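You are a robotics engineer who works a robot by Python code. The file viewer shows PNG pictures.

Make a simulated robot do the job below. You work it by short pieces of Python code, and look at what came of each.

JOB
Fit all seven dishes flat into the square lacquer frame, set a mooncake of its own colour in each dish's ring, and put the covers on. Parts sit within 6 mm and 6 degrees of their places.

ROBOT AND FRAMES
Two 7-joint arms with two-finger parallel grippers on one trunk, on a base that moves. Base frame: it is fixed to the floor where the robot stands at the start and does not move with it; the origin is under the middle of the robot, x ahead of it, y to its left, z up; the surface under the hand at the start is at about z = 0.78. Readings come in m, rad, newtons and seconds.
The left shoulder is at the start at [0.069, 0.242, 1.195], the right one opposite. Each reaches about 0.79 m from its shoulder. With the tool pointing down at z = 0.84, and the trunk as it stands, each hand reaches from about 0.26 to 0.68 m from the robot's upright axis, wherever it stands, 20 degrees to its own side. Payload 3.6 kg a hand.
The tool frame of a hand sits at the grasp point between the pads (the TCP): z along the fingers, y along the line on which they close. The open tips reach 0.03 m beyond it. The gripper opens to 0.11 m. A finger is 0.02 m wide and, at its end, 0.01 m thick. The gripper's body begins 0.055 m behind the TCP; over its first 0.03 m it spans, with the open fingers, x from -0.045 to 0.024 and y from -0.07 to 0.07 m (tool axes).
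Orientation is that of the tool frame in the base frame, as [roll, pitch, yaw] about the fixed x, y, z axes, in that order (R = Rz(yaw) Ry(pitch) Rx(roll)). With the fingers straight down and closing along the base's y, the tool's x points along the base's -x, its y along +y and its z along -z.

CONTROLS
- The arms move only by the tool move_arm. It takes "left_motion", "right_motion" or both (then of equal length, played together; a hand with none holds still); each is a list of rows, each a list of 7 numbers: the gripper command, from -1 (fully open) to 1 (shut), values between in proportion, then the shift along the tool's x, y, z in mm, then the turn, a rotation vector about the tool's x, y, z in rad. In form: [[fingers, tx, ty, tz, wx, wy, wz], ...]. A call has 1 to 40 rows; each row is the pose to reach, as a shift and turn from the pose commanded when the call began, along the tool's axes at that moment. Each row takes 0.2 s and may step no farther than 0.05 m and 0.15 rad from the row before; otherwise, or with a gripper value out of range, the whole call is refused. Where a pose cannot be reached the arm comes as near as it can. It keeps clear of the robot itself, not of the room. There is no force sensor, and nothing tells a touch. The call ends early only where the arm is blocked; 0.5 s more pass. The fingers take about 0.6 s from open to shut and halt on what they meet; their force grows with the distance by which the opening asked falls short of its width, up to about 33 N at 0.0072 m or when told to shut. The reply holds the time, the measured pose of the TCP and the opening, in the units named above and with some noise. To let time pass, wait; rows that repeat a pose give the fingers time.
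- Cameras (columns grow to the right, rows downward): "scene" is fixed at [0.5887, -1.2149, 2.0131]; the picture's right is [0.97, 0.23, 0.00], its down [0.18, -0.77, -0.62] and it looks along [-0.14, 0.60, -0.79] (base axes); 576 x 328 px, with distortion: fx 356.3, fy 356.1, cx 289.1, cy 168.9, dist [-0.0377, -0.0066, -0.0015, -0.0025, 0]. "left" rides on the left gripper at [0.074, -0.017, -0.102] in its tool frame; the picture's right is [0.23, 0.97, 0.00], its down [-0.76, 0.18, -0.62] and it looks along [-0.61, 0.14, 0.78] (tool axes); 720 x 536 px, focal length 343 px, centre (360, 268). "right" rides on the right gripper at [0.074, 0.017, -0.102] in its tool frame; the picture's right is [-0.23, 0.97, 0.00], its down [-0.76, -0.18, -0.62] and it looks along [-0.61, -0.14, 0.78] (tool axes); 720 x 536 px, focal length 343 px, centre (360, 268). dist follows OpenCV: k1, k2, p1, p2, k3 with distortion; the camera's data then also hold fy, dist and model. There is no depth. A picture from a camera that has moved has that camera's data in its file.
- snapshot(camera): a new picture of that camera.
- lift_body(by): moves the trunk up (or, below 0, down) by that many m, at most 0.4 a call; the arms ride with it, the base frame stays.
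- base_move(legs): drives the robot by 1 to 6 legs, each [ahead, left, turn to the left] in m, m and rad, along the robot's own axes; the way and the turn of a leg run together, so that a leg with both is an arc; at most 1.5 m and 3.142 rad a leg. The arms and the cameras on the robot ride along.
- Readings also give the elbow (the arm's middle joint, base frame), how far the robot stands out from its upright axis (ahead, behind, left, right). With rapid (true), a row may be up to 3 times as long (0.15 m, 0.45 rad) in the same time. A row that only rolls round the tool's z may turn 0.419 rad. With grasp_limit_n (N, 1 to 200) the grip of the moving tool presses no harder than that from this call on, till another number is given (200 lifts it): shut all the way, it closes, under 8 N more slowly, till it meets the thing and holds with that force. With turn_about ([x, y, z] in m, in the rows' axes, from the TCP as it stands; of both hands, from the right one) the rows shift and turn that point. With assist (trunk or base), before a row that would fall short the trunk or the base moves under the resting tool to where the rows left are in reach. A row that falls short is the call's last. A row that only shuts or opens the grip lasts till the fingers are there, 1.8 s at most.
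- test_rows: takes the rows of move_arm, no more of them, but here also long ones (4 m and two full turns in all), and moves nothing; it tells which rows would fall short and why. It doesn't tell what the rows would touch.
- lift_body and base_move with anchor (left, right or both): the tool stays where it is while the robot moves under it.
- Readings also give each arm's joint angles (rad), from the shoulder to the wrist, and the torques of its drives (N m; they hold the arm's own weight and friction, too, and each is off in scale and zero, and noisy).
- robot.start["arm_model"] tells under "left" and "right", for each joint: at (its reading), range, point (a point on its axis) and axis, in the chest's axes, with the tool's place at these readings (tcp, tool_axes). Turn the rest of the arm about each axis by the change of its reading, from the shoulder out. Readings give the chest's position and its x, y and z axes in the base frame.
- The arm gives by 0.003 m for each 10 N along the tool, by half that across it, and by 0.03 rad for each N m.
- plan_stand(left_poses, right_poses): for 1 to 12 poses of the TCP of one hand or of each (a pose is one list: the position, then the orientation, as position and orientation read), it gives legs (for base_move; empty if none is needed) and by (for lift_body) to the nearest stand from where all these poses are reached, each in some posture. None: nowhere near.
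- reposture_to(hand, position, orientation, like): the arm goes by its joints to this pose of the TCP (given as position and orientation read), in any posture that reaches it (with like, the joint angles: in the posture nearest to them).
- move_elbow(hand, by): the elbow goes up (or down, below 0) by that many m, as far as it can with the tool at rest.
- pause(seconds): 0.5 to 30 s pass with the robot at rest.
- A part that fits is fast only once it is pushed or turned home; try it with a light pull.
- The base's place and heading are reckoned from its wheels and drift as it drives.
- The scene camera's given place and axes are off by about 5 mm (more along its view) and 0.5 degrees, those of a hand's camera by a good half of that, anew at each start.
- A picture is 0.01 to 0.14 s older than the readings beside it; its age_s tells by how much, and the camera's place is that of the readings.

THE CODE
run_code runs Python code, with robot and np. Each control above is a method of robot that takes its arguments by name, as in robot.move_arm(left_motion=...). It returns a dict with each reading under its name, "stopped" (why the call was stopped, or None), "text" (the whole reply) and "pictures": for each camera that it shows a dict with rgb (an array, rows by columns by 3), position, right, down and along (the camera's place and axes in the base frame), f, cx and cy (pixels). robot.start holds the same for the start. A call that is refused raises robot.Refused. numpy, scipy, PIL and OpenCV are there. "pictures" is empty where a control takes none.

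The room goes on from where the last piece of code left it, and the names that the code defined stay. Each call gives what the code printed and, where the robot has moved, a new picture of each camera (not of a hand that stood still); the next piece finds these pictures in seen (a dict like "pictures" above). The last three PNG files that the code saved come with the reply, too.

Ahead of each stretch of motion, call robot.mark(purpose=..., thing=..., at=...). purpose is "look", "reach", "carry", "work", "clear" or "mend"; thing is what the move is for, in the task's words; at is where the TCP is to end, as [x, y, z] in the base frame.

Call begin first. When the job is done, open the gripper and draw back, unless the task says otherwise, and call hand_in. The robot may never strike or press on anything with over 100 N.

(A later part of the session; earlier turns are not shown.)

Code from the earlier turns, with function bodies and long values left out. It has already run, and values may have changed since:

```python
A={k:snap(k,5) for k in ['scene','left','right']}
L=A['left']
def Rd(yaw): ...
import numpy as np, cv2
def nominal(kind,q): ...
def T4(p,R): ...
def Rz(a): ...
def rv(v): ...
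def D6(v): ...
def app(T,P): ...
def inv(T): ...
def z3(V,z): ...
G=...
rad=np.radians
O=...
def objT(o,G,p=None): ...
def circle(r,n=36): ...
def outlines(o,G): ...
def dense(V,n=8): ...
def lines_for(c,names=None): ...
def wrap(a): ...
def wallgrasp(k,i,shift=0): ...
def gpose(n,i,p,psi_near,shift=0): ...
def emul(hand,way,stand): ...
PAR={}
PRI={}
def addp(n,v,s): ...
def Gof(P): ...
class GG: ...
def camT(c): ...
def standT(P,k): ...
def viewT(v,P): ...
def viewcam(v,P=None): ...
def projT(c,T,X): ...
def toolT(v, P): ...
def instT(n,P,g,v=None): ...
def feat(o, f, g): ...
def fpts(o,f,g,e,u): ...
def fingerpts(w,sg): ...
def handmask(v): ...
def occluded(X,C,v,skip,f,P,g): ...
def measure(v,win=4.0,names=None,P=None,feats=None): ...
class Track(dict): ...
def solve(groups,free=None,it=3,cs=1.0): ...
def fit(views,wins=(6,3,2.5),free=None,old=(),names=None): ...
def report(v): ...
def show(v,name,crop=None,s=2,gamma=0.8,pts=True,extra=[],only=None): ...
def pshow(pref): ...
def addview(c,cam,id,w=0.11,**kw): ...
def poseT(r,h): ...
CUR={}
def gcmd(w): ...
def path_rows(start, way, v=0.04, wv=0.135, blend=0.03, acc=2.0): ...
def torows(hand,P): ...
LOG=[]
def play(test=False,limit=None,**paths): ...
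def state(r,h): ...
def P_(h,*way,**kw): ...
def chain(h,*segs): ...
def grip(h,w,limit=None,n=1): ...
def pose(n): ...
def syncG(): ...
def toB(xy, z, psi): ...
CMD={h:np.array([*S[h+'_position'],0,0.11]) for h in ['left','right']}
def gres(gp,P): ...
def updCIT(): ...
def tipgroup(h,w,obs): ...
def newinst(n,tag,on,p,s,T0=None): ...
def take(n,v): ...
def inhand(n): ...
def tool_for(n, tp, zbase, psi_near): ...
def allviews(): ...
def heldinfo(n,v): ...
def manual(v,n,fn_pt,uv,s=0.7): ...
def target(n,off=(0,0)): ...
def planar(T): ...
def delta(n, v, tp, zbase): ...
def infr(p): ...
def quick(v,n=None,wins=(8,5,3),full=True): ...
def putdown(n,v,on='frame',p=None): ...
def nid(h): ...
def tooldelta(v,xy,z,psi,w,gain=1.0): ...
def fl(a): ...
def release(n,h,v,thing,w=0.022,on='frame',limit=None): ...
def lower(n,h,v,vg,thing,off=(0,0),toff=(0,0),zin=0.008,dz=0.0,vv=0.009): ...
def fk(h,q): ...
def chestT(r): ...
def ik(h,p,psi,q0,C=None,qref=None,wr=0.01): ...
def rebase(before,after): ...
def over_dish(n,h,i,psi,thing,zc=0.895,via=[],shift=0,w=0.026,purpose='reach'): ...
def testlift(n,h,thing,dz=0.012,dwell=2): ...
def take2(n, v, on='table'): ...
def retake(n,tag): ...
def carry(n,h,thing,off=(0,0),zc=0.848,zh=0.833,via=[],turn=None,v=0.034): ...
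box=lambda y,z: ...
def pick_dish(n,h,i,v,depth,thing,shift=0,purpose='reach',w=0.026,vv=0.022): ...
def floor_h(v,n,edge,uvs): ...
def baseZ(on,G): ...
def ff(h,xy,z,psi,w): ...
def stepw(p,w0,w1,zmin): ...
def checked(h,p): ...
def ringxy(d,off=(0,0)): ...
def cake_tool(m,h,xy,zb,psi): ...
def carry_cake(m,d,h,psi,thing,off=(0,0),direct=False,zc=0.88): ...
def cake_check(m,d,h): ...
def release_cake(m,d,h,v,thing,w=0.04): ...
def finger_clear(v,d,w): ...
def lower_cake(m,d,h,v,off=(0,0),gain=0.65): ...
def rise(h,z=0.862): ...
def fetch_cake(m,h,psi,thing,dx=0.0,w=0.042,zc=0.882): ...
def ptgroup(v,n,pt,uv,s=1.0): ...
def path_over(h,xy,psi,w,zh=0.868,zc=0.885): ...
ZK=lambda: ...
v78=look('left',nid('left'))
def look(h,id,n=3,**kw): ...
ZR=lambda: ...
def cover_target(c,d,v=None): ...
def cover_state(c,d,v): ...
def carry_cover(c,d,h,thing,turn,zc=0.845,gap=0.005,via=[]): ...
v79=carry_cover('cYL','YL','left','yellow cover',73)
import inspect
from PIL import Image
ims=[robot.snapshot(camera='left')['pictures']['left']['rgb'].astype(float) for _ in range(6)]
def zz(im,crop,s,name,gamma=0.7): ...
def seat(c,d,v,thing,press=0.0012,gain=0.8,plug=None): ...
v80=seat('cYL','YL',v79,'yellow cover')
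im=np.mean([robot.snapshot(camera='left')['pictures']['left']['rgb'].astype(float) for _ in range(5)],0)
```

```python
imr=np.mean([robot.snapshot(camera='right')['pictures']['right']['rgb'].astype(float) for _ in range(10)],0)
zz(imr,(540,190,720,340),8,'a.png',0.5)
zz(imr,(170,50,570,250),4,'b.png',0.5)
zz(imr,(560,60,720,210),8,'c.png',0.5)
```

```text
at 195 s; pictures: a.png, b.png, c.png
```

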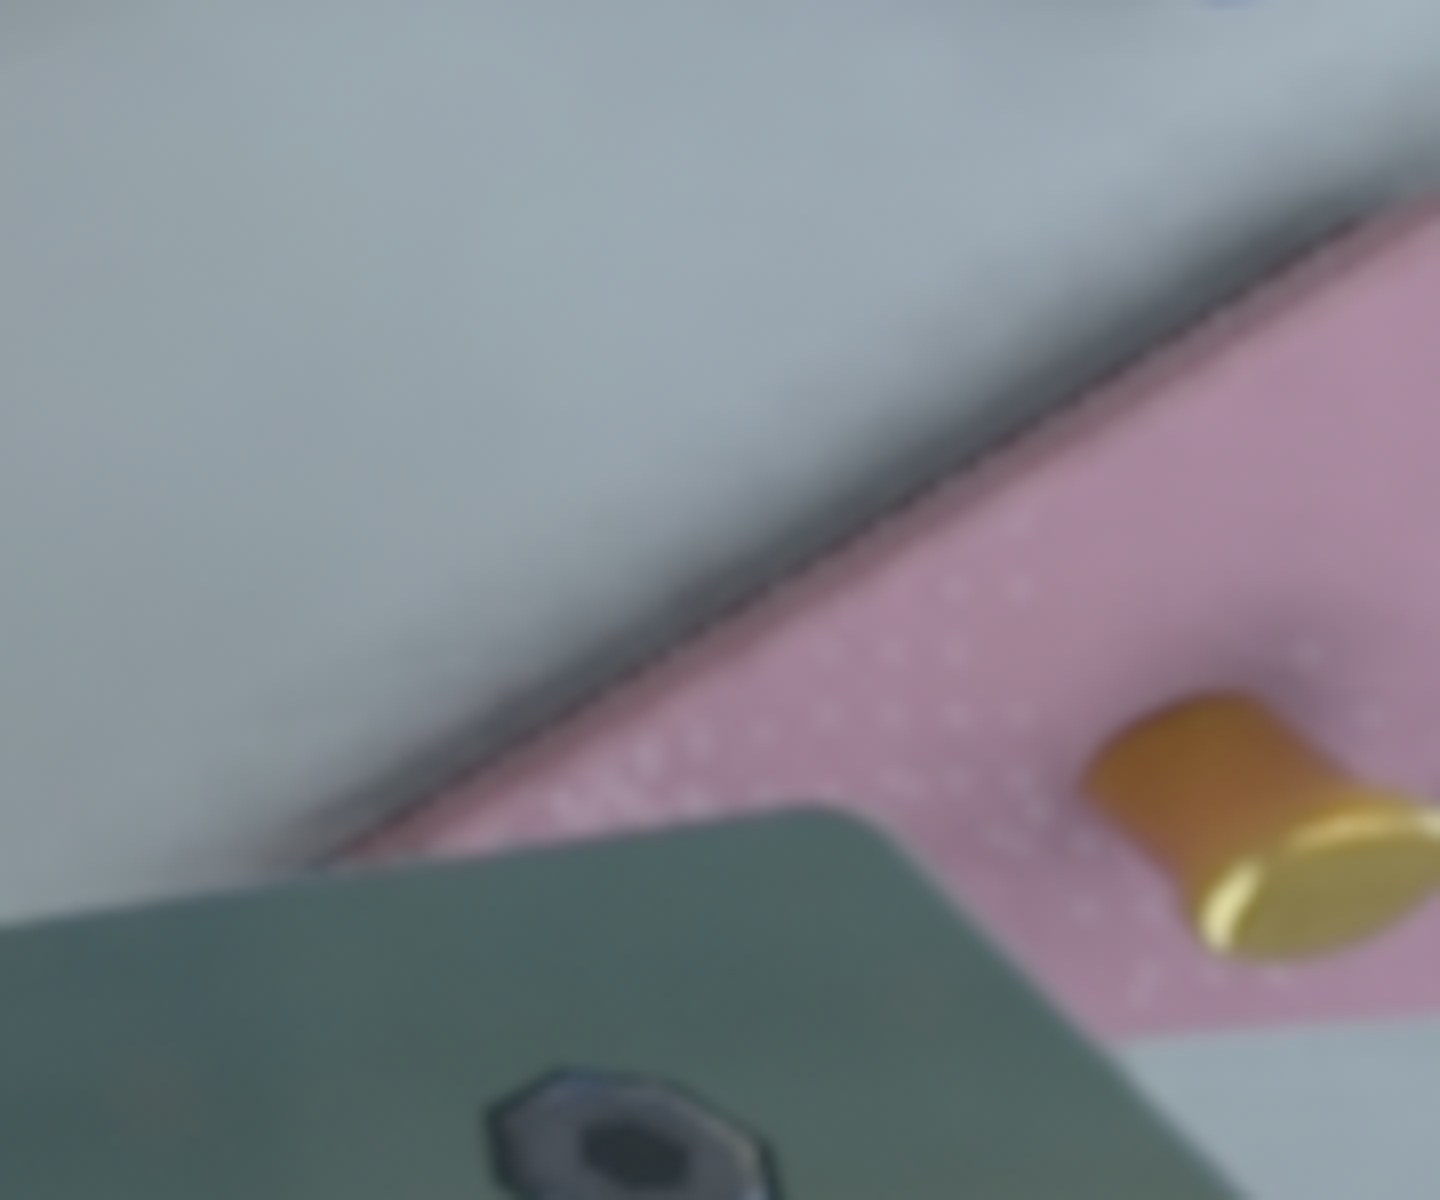

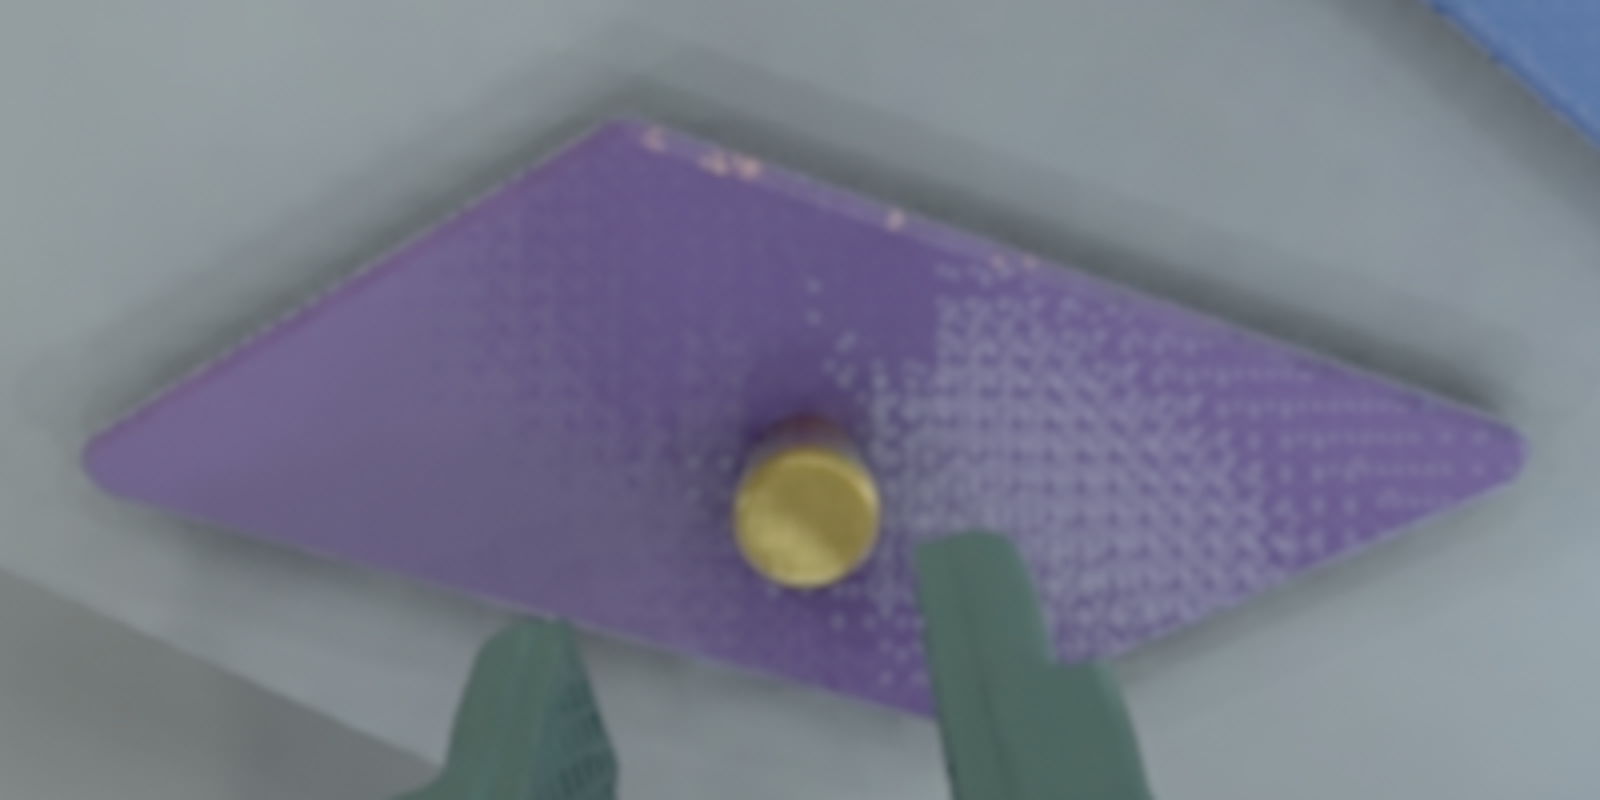

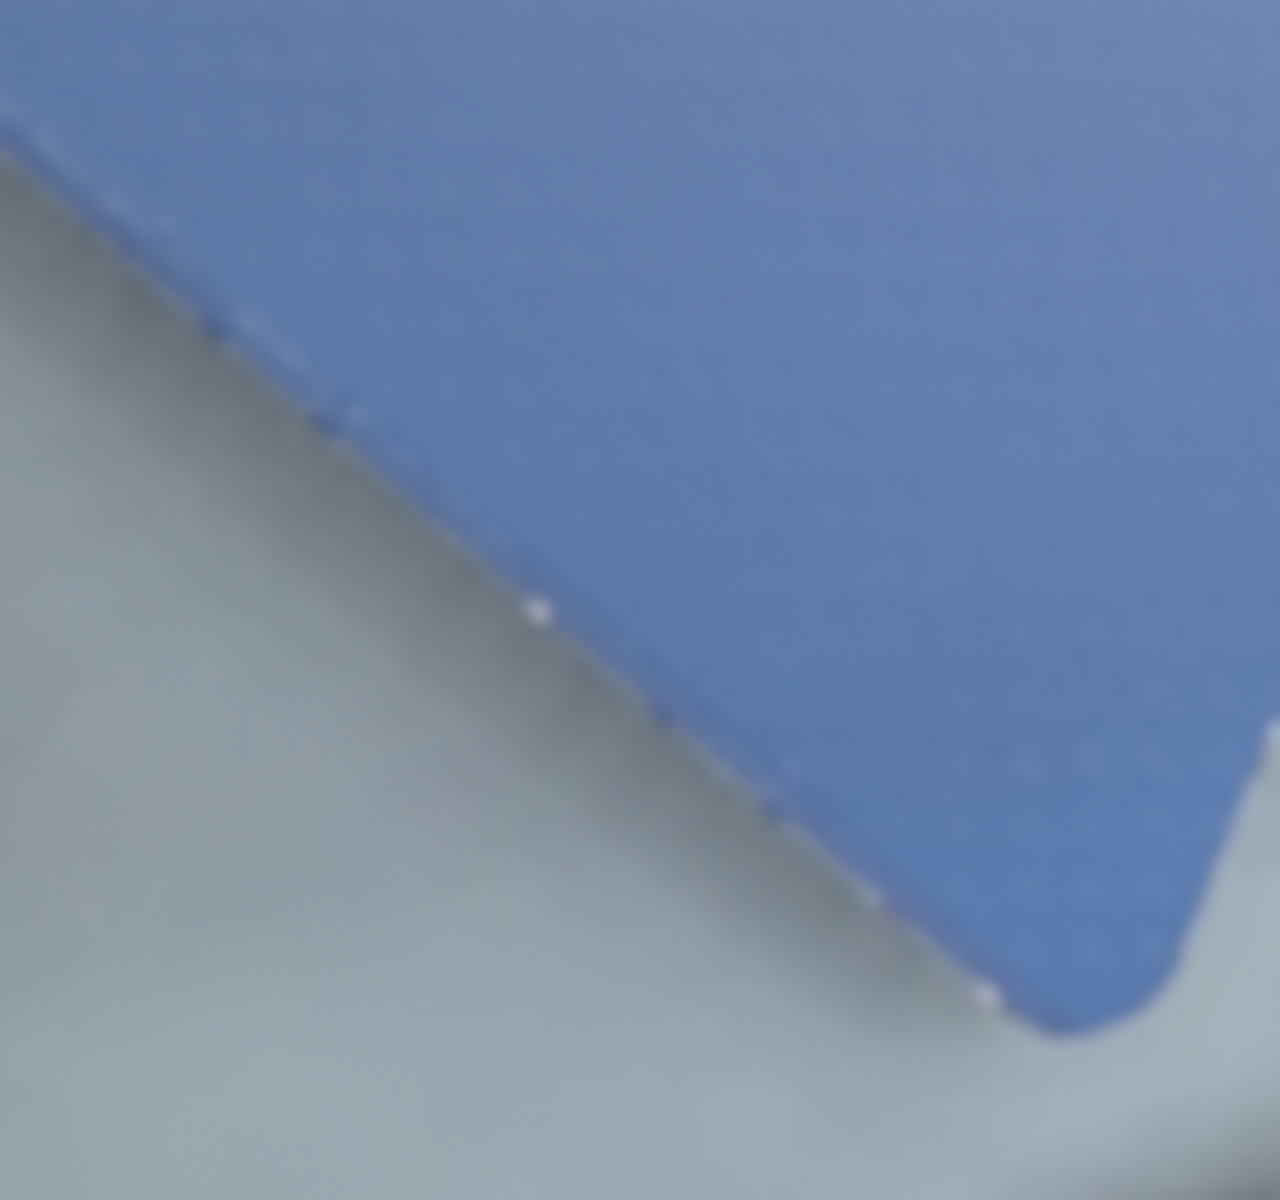

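```python
VV=[x for x in allviews() if x['cam']=='left'][-4:]
print([ (x['id'],x['cmd'].round(4),x['w']) for x in VV]); print(v80['c'].keys() if isinstance(v80['c'],dict) else type(v80['c']), type(v80['f']), np.shape(v80['f']))
def img(v):
    return v['c']['rgb'].astype(float) if isinstance(v['c'],dict) else None
tiles=[]
for x in VV[-3:]:
    im=img(x); row=[]
    for cr in [(280,155,330,205),(455,100,505,150),(335,275,385,325),(340,200,390,250)]:
        a=(np.clip(im[cr[1]:cr[3],cr[0]:cr[2]]/255,0,1)**0.9*255).astype(np.uint8); a=np.array(Image.fromarray(a).resize((400,400),Image.BICUBIC)); a[::80,:,:]=[255,0,255]; a[:,::80,:]=[255,0,255]; row.append(a)
    tiles.append(np.concatenate(row,1))
Image.fromarray(np.concatenate(tiles,0)).save('a.png')
```

```text
Traceback (most recent call last):
  File "code70", line 1, in <module>
    VV=[x for x in allviews() if x['cam']=='left'][-4:]
                                 ~^^^^^^^
KeyError: 'cam'
at 195 s; pictures: none, as the robot has not moved
```

```python
VV=[(k,x) for k,x in globals().items() if isinstance(x,dict) and x.get('cam')=='left' and 'cmd' in x and 'id' in x and x['id'] in ('L79','L80','L81','L82','L83')]
print([(k,x['id'],x['cmd'].round(4),x['w']) for k,x in VV]); print(v80['c'].keys() if isinstance(v80['c'],dict) else type(v80['c']), type(v80['f']), np.shape(v80['f']))
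```

```text
[('v', 'L83', array([ 0.3473, -0.0878,  0.8587,  0.2372,  0.    ]), 0.016), ('v77', 'L79', array([ 0.3365,  0.2143,  0.8219, -1.0449,  0.034 ]), 0.0345), ('v78', 'L80', array([ 0.3365,  0.2143,  0.8219, -1.0449,  0.    ]), 0.016), ('v79', 'L82', array([ 0.3486, -0.0884,  0.8667,  0.2341,  0.    ]), 0.016), ('v80', 'L83', array([ 0.3473, -0.0878,  0.8587,  0.2372,  0.    ]), 0.016)]
dict_keys(['position', 'right', 'down', 'along', 'f', 'cx', 'cy', 'age_s', 'rgb', 'cam', 'r', 'spread']) <class 'numpy.ndarray'> (536, 720, 3)
at 195 s; pictures: none, as the robot has not moved
```

```python
tiles=[]
for x in (v78,v79,v80):
    im=x['c']['rgb'].astype(float); row=[]
    for cr in [(280,155,330,205),(455,100,505,150),(335,275,385,325),(340,200,390,250)]:
        a=(np.clip(im[cr[1]:cr[3],cr[0]:cr[2]]/255,0,1)**0.9*255).astype(np.uint8); a=np.array(Image.fromarray(a).resize((400,400),Image.BICUBIC)); a[::80,:,:]=[255,0,255]; a[:,::80,:]=[255,0,255]; row.append(a)
    tiles.append(np.concatenate(row,1))
Image.fromarray(np.concatenate(tiles,0)).save('a.png')
```

```text
at 195 s; pictures: a.png
```

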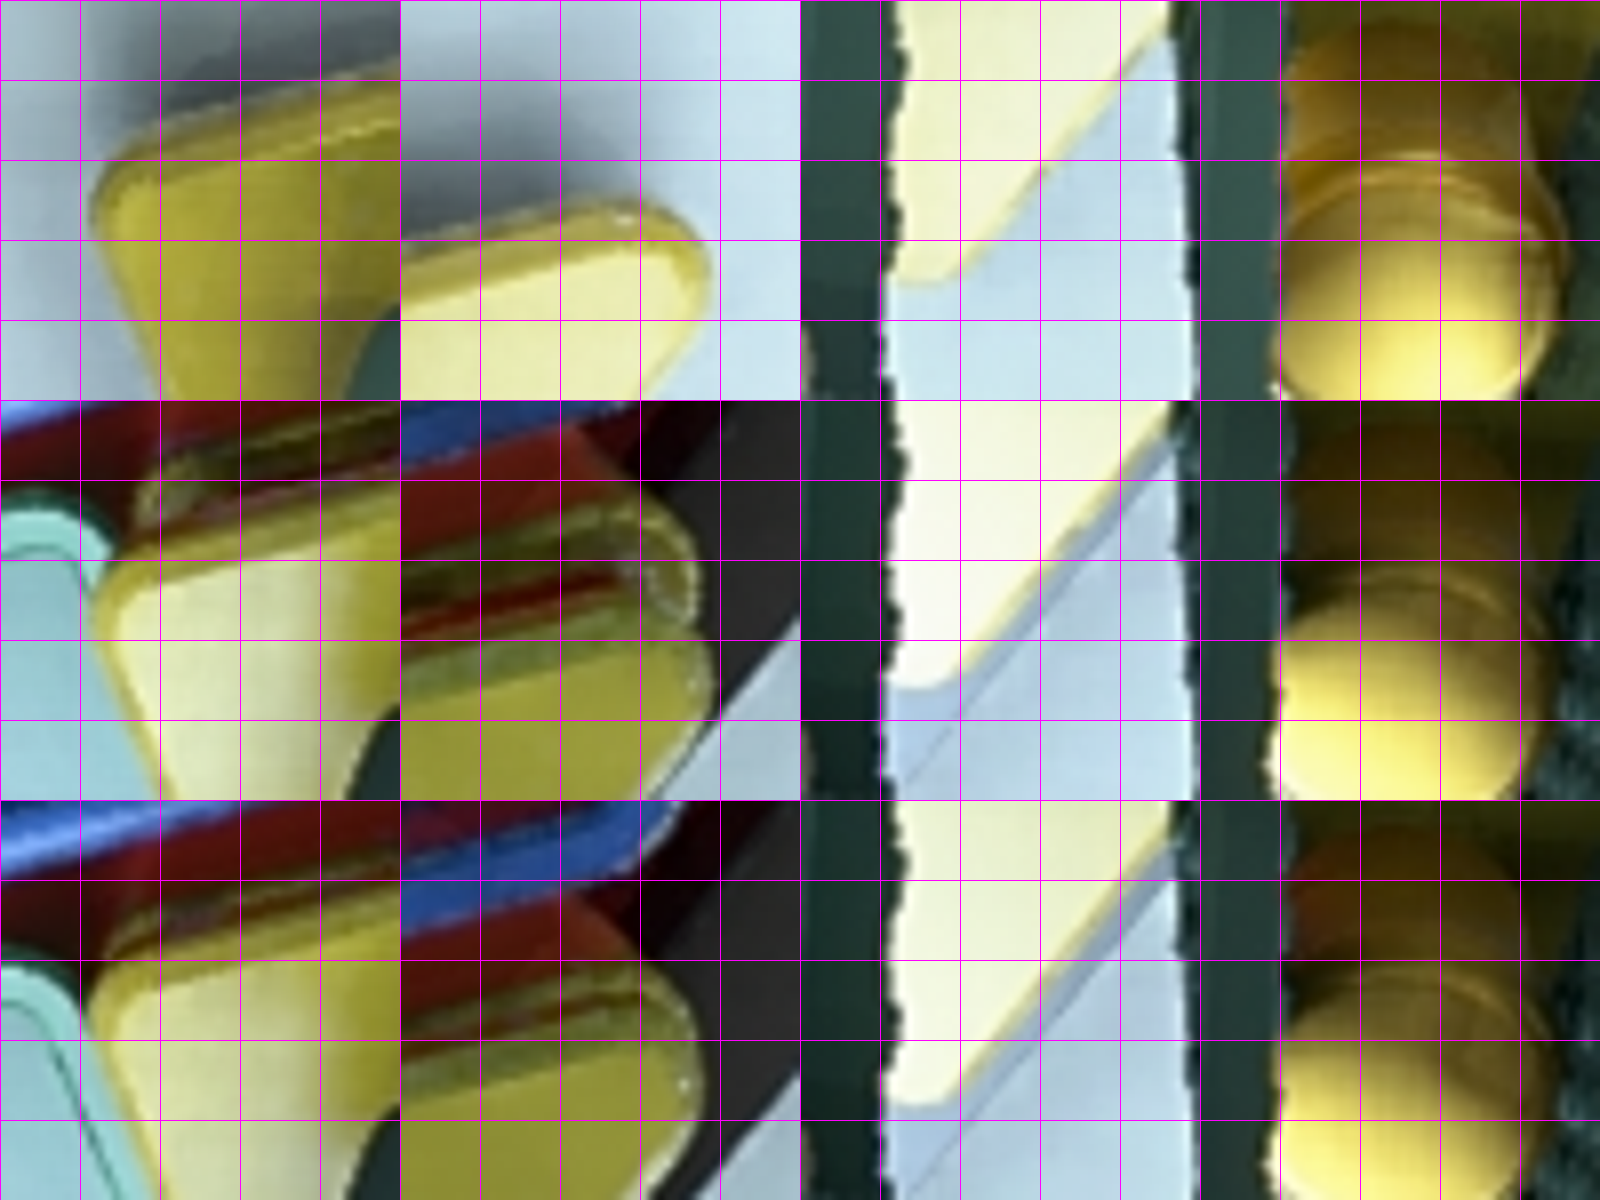

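```python
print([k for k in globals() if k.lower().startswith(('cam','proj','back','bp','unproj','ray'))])
def camW(v):
    # camera pose in the registered frame
    for nm in ('camT',):
        if nm in globals(): return globals()[nm](v,PAR)
def bpz(v,uv,z):
    T=camW(v); c=v['c']; d=T[:3,:3]@np.array([(uv[0]-c['cx'])/c['f'],(uv[1]-c['cy'])/c['f'],1]); return T[:3,3]+d*(z-T[2,3])/d[2]
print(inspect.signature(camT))
zr=ZR()
A,B=bpz(v79,(297.0,169.4),zr-0.0012),bpz(v79,(492.1,123.1),zr-0.0012); L=np.linalg.norm(A-B); print('dish',A,B,L)
for v,a,b in ((v79,(291.9,181.9),(494.1,135.6)),(v80,(291.0,181.9),(493.0,135.6))):
    for dz in (0,2,4,6,8,10):
        a_,b_=bpz(v,a,zr+dz/1000),bpz(v,b,zr+dz/1000); print(dz,((a_-A)*1000).round(1),((b_-B)*1000).round(1),round((np.linalg.norm(a_-b_)-L)*1000,2))
zt=G['zt']
for dz in (3,5,7,9):
    a_,b_=bpz(v78,(291.3,181.9),zt+dz/1000),bpz(v78,(493.8,134),zt+dz/1000); print('table',dz,round((np.linalg.norm(a_-b_)-L)*1000,2))
```

```text
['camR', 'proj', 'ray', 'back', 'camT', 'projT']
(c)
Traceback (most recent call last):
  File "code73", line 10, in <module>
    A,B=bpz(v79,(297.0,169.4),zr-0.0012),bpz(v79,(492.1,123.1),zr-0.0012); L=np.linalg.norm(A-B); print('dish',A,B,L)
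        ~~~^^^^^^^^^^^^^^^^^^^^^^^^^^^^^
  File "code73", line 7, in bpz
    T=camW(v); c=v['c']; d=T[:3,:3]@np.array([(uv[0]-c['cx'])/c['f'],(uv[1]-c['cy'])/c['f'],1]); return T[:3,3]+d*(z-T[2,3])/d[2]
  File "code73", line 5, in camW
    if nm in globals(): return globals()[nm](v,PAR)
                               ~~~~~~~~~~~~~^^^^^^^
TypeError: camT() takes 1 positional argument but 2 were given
at 195 s; pictures: none, as the robot has not moved
```

```python
def camW(v): return viewT(v,PAR)
zr=ZR()
A,B=bpz(v79,(297.0,169.4),zr-0.0012),bpz(v79,(492.1,123.1),zr-0.0012); L=np.linalg.norm(A-B); print('dish',A,B,L)
for v,a,b in ((v79,(291.9,181.9),(494.1,135.6)),(v80,(291.0,181.9),(493.0,135.6))):
    for dz in (0,2,4,6,8,10):
        a_,b_=bpz(v,a,zr+dz/1000),bpz(v,b,zr+dz/1000); print(dz,((a_-A)*1000).round(1),((b_-B)*1000).round(1),round((np.linalg.norm(a_-b_)-L)*1000,2))
zt=G['zt']
for dz in (3,5,7,9):
    a_,b_=bpz(v78,(291.3,181.9),zt+dz/1000),bpz(v78,(493.8,134),zt+dz/1000); print('table',dz,round((np.linalg.norm(a_-b_)-L)*1000,2))
```

```text
dish [ 0.34487845 -0.12108384  0.82231027] [ 0.28963909 -0.05594074  0.82231027] 0.08541083636296332
0 [ 6.1 -0.   1.2] [3.5 3.5 1.2] 4.45
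2 [ 5.1 -0.1  3.2] [3.2 2.6 3.2] 3.23
4 [ 4.1 -0.1  5.2] [3.  1.6 5.2] 2.01
6 [ 3.1 -0.1  7.2] [2.8 0.6 7.2] 0.79
8 [ 2.1 -0.2  9.2] [ 2.6 -0.3  9.2] -0.44
10 [ 1.1 -0.2 11.2] [ 2.4 -1.3 11.2] -1.66
0 [2.2 0.  1.2] [1.  0.9 1.2] 1.44
2 [ 1.2 -0.   3.2] [ 0.8 -0.1  3.2] 0.22
4 [ 0.2 -0.1  5.2] [ 0.6 -1.1  5.2] -1.01
6 [-0.8 -0.1  7.2] [ 0.4 -2.1  7.2] -2.23
8 [-1.8 -0.2  9.2] [ 0.1 -3.   9.2] -3.45
10 [-2.9 -0.2 11.2] [-0.1 -4.  11.2] -4.68
table 3 1.05
table 5 -0.17
table 7 -1.39
table 9 -2.61
at 195 s; pictures: none, as the robot has not moved
```

```python
addp('g.plug',[0.0028],[0.001]) if False else None
print([k for k in PAR if not k.startswith(('o.','vn.'))]); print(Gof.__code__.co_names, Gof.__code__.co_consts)
robot.mark(purpose='clear',thing='yellow cover',at=[0.36,0.10,0.93])
r=grip('left',0.04); state(r,'left')
x=look('left',nid('left')); v81=x
zz(x['c']['rgb'].astype(float),(270,80,520,330),5,'a.png')
```

```text
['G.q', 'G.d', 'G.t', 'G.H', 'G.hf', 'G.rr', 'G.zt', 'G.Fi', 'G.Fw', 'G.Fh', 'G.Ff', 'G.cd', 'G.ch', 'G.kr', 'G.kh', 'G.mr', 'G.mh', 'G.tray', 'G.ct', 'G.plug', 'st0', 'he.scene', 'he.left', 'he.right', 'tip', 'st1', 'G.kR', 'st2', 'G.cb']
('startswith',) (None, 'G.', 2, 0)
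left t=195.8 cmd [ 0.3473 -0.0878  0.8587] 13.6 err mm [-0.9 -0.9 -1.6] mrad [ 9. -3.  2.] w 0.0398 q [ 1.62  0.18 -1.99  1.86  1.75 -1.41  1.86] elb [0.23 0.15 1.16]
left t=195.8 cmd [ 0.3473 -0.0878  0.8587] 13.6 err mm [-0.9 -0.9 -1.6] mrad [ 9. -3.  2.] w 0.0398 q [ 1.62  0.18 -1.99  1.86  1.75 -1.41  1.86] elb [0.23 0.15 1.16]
at 196 s; pictures: scene, left, a.png
```

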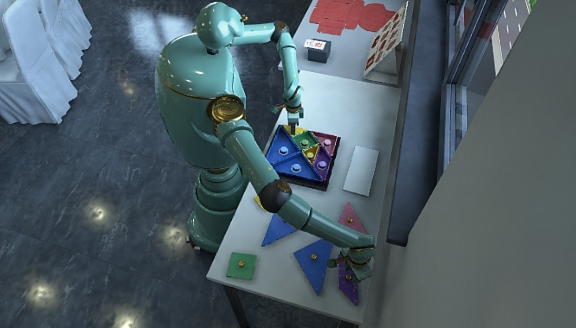

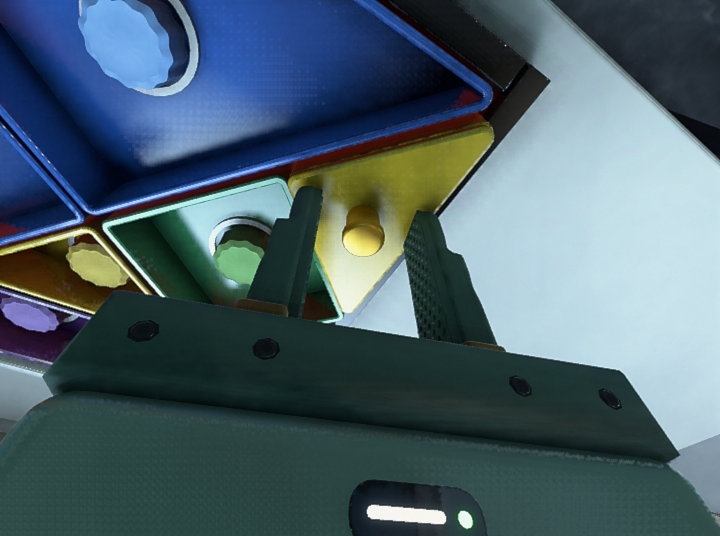

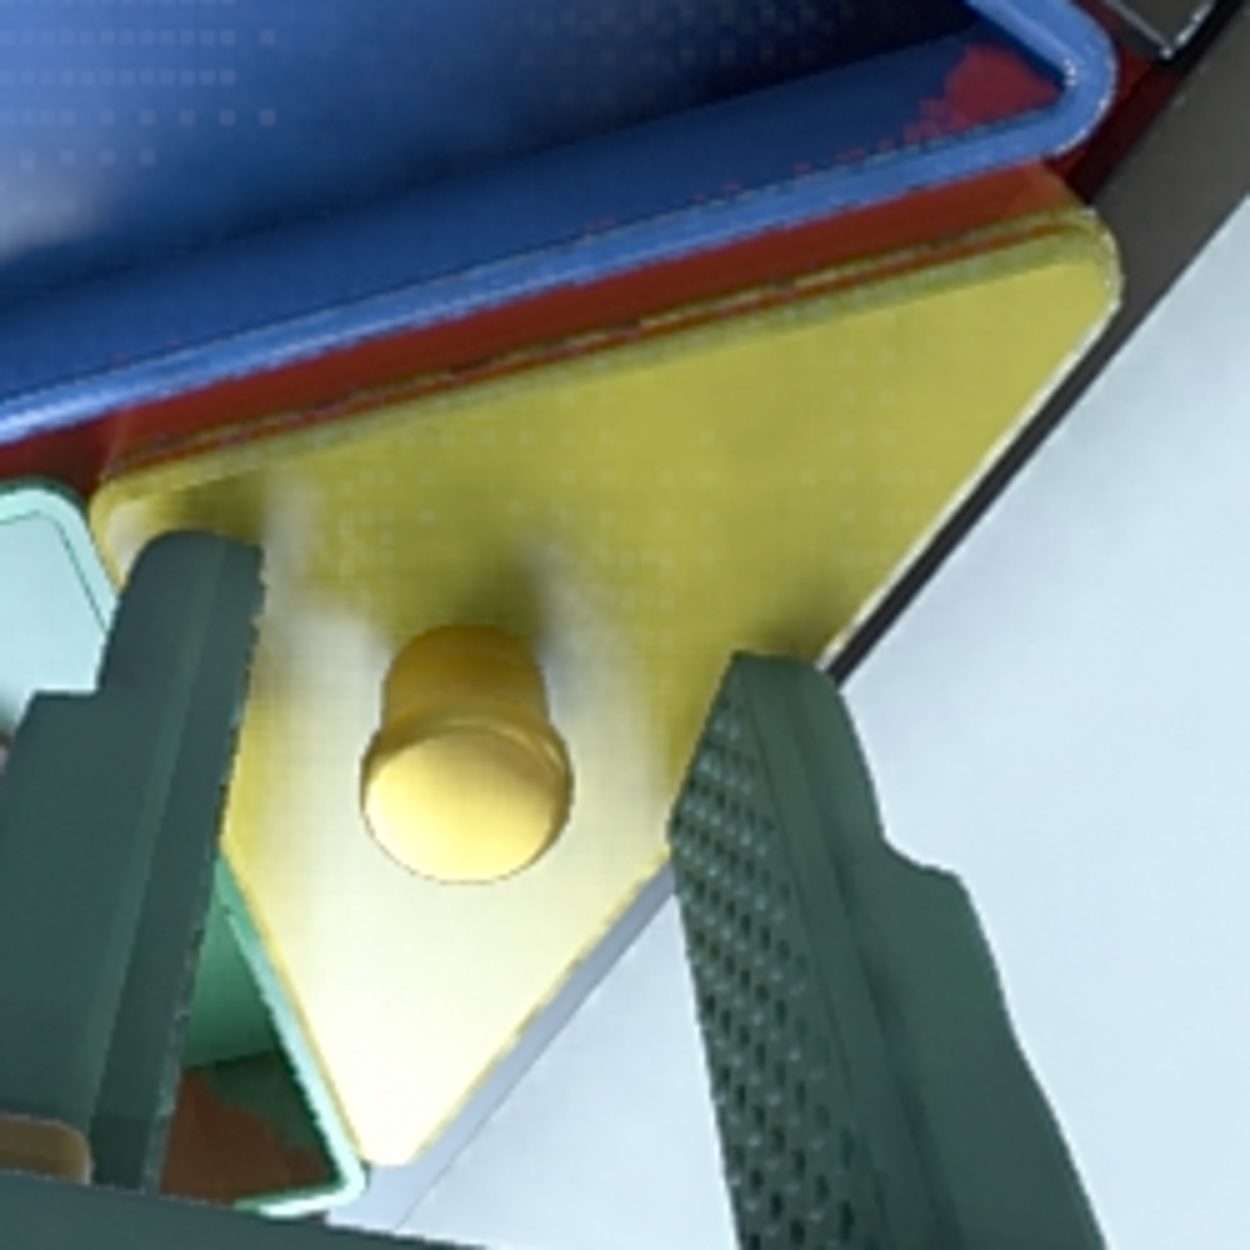

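```python
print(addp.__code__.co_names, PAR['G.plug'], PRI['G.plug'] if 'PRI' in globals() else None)
addp('G.plug',[0.0028],[0.0012]); syncG()
putdown('cYL',v80,'dish'); v81['inst']=[k for k in CUR.values()]; quick(v81,'cYL'); cover_state('cYL','YL',v81); print(G['plug'])
show(v81,'a.png',(270,80,520,330),5,0.7)
w77=look('right',nid('right')); quick(w77,'cPU'); print(pose('cPU'),np.degrees(pose('cPU')[2]))
show(w77,'b.png',(170,50,570,280),4,0.5)
eR=tooldelta(w77,pose('cPU')[:2],ZK(),rad(40),0.034,0.7)
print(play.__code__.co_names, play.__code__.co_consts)
```

```text
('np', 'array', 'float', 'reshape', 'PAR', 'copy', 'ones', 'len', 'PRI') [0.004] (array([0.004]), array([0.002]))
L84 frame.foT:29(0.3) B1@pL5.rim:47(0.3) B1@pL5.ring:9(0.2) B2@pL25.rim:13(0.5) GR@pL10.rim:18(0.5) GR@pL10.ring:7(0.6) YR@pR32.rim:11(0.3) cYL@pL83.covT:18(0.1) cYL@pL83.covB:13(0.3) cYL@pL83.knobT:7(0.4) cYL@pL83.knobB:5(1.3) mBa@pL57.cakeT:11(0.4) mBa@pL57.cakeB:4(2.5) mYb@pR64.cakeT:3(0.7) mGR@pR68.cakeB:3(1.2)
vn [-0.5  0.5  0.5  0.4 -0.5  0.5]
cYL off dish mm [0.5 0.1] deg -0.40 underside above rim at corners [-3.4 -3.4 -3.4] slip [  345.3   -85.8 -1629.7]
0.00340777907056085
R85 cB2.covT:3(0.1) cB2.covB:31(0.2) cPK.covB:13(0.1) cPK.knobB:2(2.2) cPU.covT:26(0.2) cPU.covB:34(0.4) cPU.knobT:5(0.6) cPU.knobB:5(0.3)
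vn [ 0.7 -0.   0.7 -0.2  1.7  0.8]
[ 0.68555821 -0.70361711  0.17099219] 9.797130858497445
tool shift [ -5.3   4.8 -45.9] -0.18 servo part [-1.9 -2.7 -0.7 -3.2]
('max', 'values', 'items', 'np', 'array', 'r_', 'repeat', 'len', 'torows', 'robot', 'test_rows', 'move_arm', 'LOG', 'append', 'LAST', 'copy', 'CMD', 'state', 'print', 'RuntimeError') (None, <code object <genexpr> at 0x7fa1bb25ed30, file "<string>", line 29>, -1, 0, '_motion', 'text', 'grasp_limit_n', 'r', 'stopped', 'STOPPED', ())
at 196 s; pictures: a.png, b.png
```

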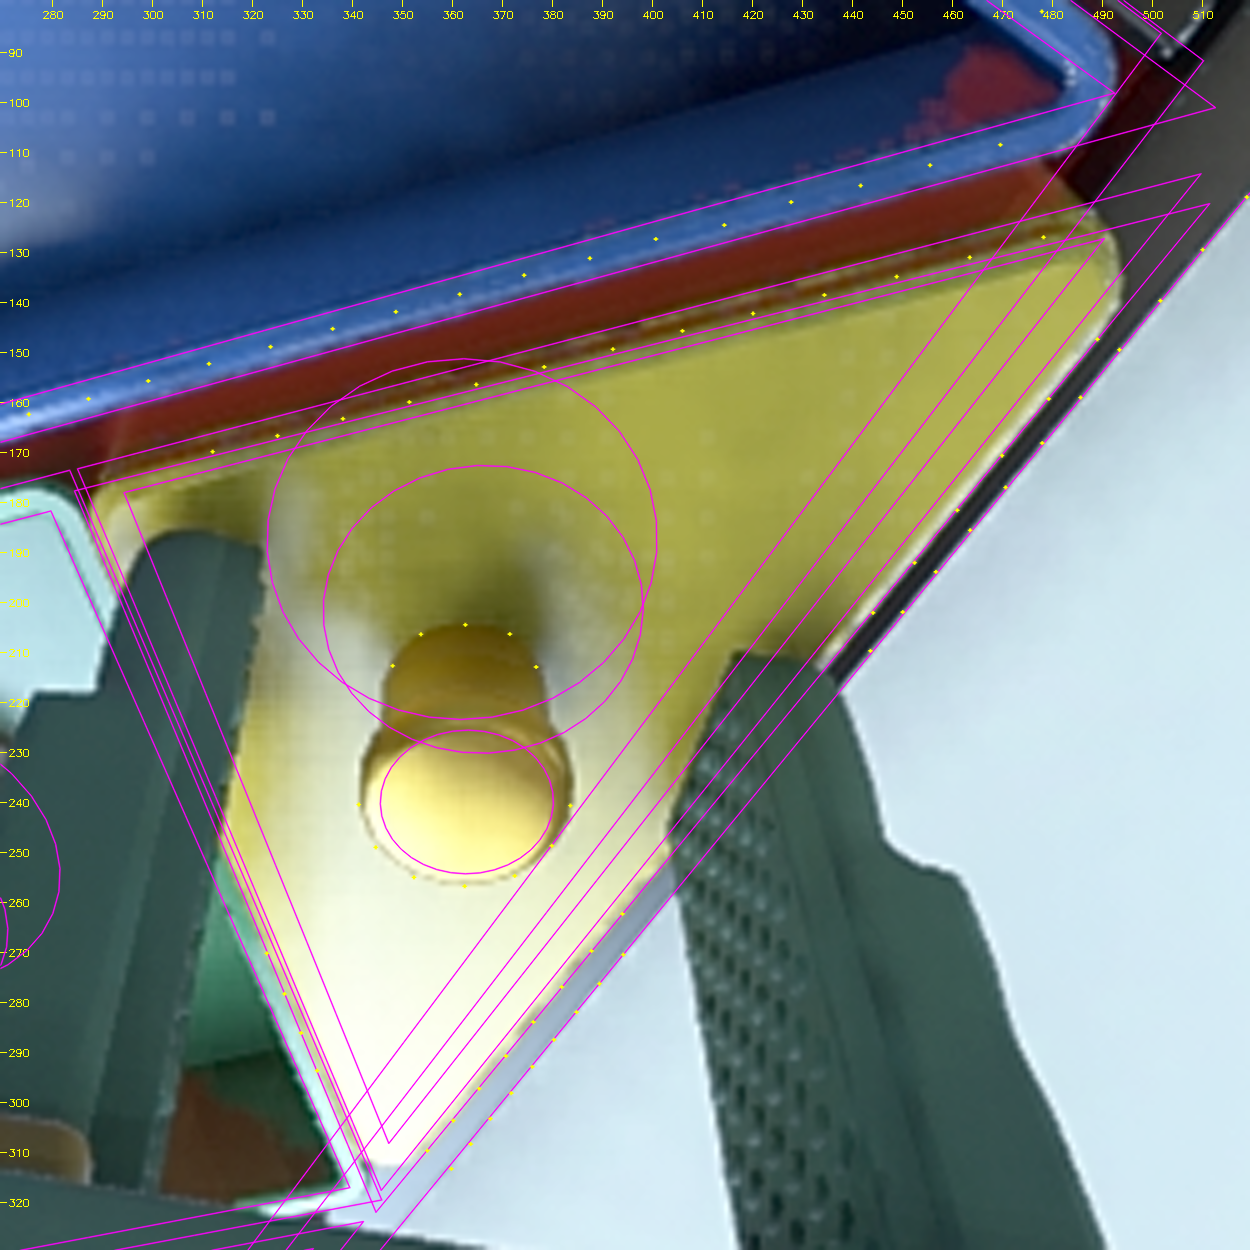

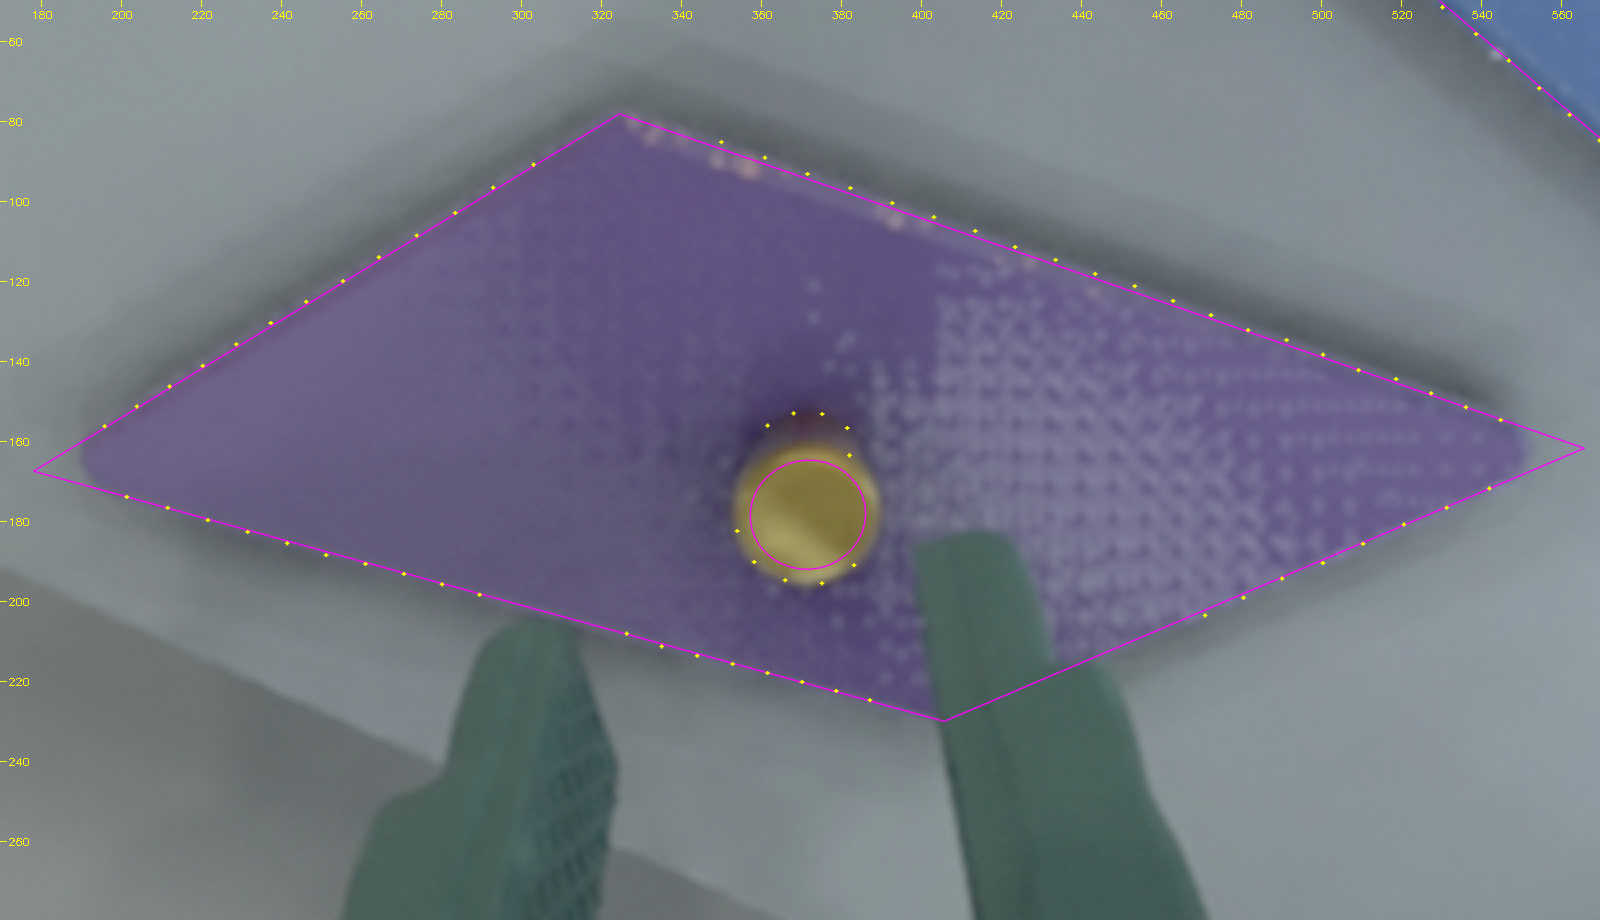

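```python
def simview(h,p,psi,X):
    v=v81 if h=='left' else w77
    Tc=inv(toolT(v,PAR))@viewT(v,PAR); Tt=T4(np.array(p),Rd(psi).as_matrix()); T=Tt@Tc
    x=app(inv(T),X); c=v['c']; return np.c_[c['cx']+c['f']*x[:,0]/x[:,2],c['cy']+c['f']*x[:,1]/x[:,2]]
X=np.r_[app(instT(CUR['cYL'],PAR,Gof(PAR)),z3(nominal(O['cYL']['k'],G['q']),0.005)),[[*pose(n)[:2],ZR()] for n in ('GR','PK','B1','YR')]]
for z in (0.93,0.98):
  for psi in (-30,-50,-70):
    print(z,psi,simview('left',[0.37,0.10,z],rad(psi),X).round(0).tolist())
```

```text
0.93 -30 [[39.0, 211.0], [181.0, 268.0], [45.0, 79.0], [107.0, 280.0], [200.0, 349.0], [-56.0, 214.0], [73.0, 327.0]]
0.93 -50 [[124.0, 291.0], [242.0, 308.0], [93.0, 185.0], [190.0, 333.0], [283.0, 375.0], [65.0, 312.0], [179.0, 378.0]]
0.93 -70 [[205.0, 339.0], [305.0, 329.0], [153.0, 258.0], [270.0, 363.0], [364.0, 383.0], [169.0, 368.0], [274.0, 405.0]]
0.98 -30 [[85.0, 180.0], [204.0, 234.0], [100.0, 64.0], [138.0, 245.0], [217.0, 312.0], [3.0, 183.0], [105.0, 290.0]]
0.98 -50 [[152.0, 255.0], [256.0, 271.0], [132.0, 157.0], [209.0, 296.0], [291.0, 337.0], [99.0, 275.0], [196.0, 341.0]]
0.98 -70 [[222.0, 301.0], [311.0, 292.0], [180.0, 224.0], [279.0, 325.0], [363.0, 345.0], [188.0, 330.0], [282.0, 368.0]]
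at 196 s; pictures: none, as the robot has not moved
```

```python
h='left'; c=CMD[h].copy(); R=rise(h,0.885); s=R[-1]
e=np.array([0.37,0.10,0.96,rad(-45),0.11]); up=s.copy(); up[2]=0.91
p=np.r_[R,path_rows(s,[up,e],blend=0.025,acc=1.6)]; p=stepw(p,0.04,0.11,0.88); checked(h,p)
robot.mark(purpose='clear',thing='yellow cover',at=fl(e)); r=play(left=p)
v82=look('left',nid('left')); quick(v82,'cYL'); cover_state('cYL','YL',v82)
im=np.mean([robot.snapshot(camera='left')['pictures']['left']['rgb'].astype(float) for _ in range(5)],0)
zz(im,(80,120,300,320),6,'a.png',0.7)
def down_knob(c,h,v,psi,thing,dz=0.0012,gain=0.7):
    e=tooldelta(v,pose(c)[:2],ZK()+dz,rad(psi),0.034,gain); c0=CMD[h].copy(); a=e.copy(); a[2]=c0[2]
    rows=[np.r_[(c0+(a-c0)*g)[:2],c0[2]+(e[2]-c0[2])*f,(c0+(a-c0)*g)[3:]] for f,g in ((0.12,0.5),(0.38,0.9),(0.68,1),(0.9,1),(1,1))]
    robot.mark(purpose='reach',thing=thing,at=fl(e)); r=play(**{h:np.array(rows)})
    x=look(h,nid(h)); quick(x,c); T=toolT(x,PAR); k=app(inv(T),np.r_[pose(c)[:2],G['zt']+0.02]); print('knob in tool mm',(k*1000).round(1),'tip z over table',round((app(T,[0,0,0.03])[2]-G['zt'])*1000,1)); return x
w78=down_knob('cPU','right',w77,40,'purple cover')
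show(w78,'b.png',(120,60,620,330),3,0.5)
```

```text
left t=199.0 cmd [0.37 0.1  0.96] -45.0 err mm [-2.1 -0.1  0.8] mrad [ 6. -2. -0.] w 0.1097 q [ 1.72  0.65 -1.76  1.8   2.05 -1.68  0.35] elb [0.12 0.24 1.2 ]
L86 frame.fiT:21(0.2) frame.foT:26(0.4) frame.foB:34(0.0) B1@pL5.rim:28(0.2) PK@pL45.rim:3(0.2) GR@pL10.rim:2(0.1) GR@pL10.ring:2(0.2) YL@b.rim:4(1.0) cYL@pL83.covT:6(0.2) cYL@pL83.covB:4(0.5)
vn [ 0.2 -0.1  0.1  0.1  1.1 -0.2]
cYL off dish mm [ 0.3 -0.1] deg -0.28 underside above rim at corners [-2.8 -2.8 -2.8] slip [  345.    -86.  -1628.8]
tool shift [ -5.4   4.8 -44.6] -0.18 servo part [-1.9 -2.7 -0.7 -3.2]
right t=200.4 cmd [ 0.6856 -0.7084  0.8234] 39.8 err mm [ 0.9  0.3 -0.6] mrad [4. 3. 3.] w 0.0344 q [ 1.41  1.35 -2.02  0.89  2.35 -1.15 -0.44] elb [ 0.44 -0.67  1.16]
R87 cB2.covB:28(0.1) cPU.covT:19(0.1) cPU.covB:34(0.5) cPU.knobT:6(0.5) cPU.knobB:5(0.4)
vn [ 0.1  1.1  0.3 -1.1  0.1 -0.5]
knob in tool mm [ 1.  -0.1 21.3] tip z over table 11.3
at 200 s; pictures: scene, right, left, a.png, b.png
```

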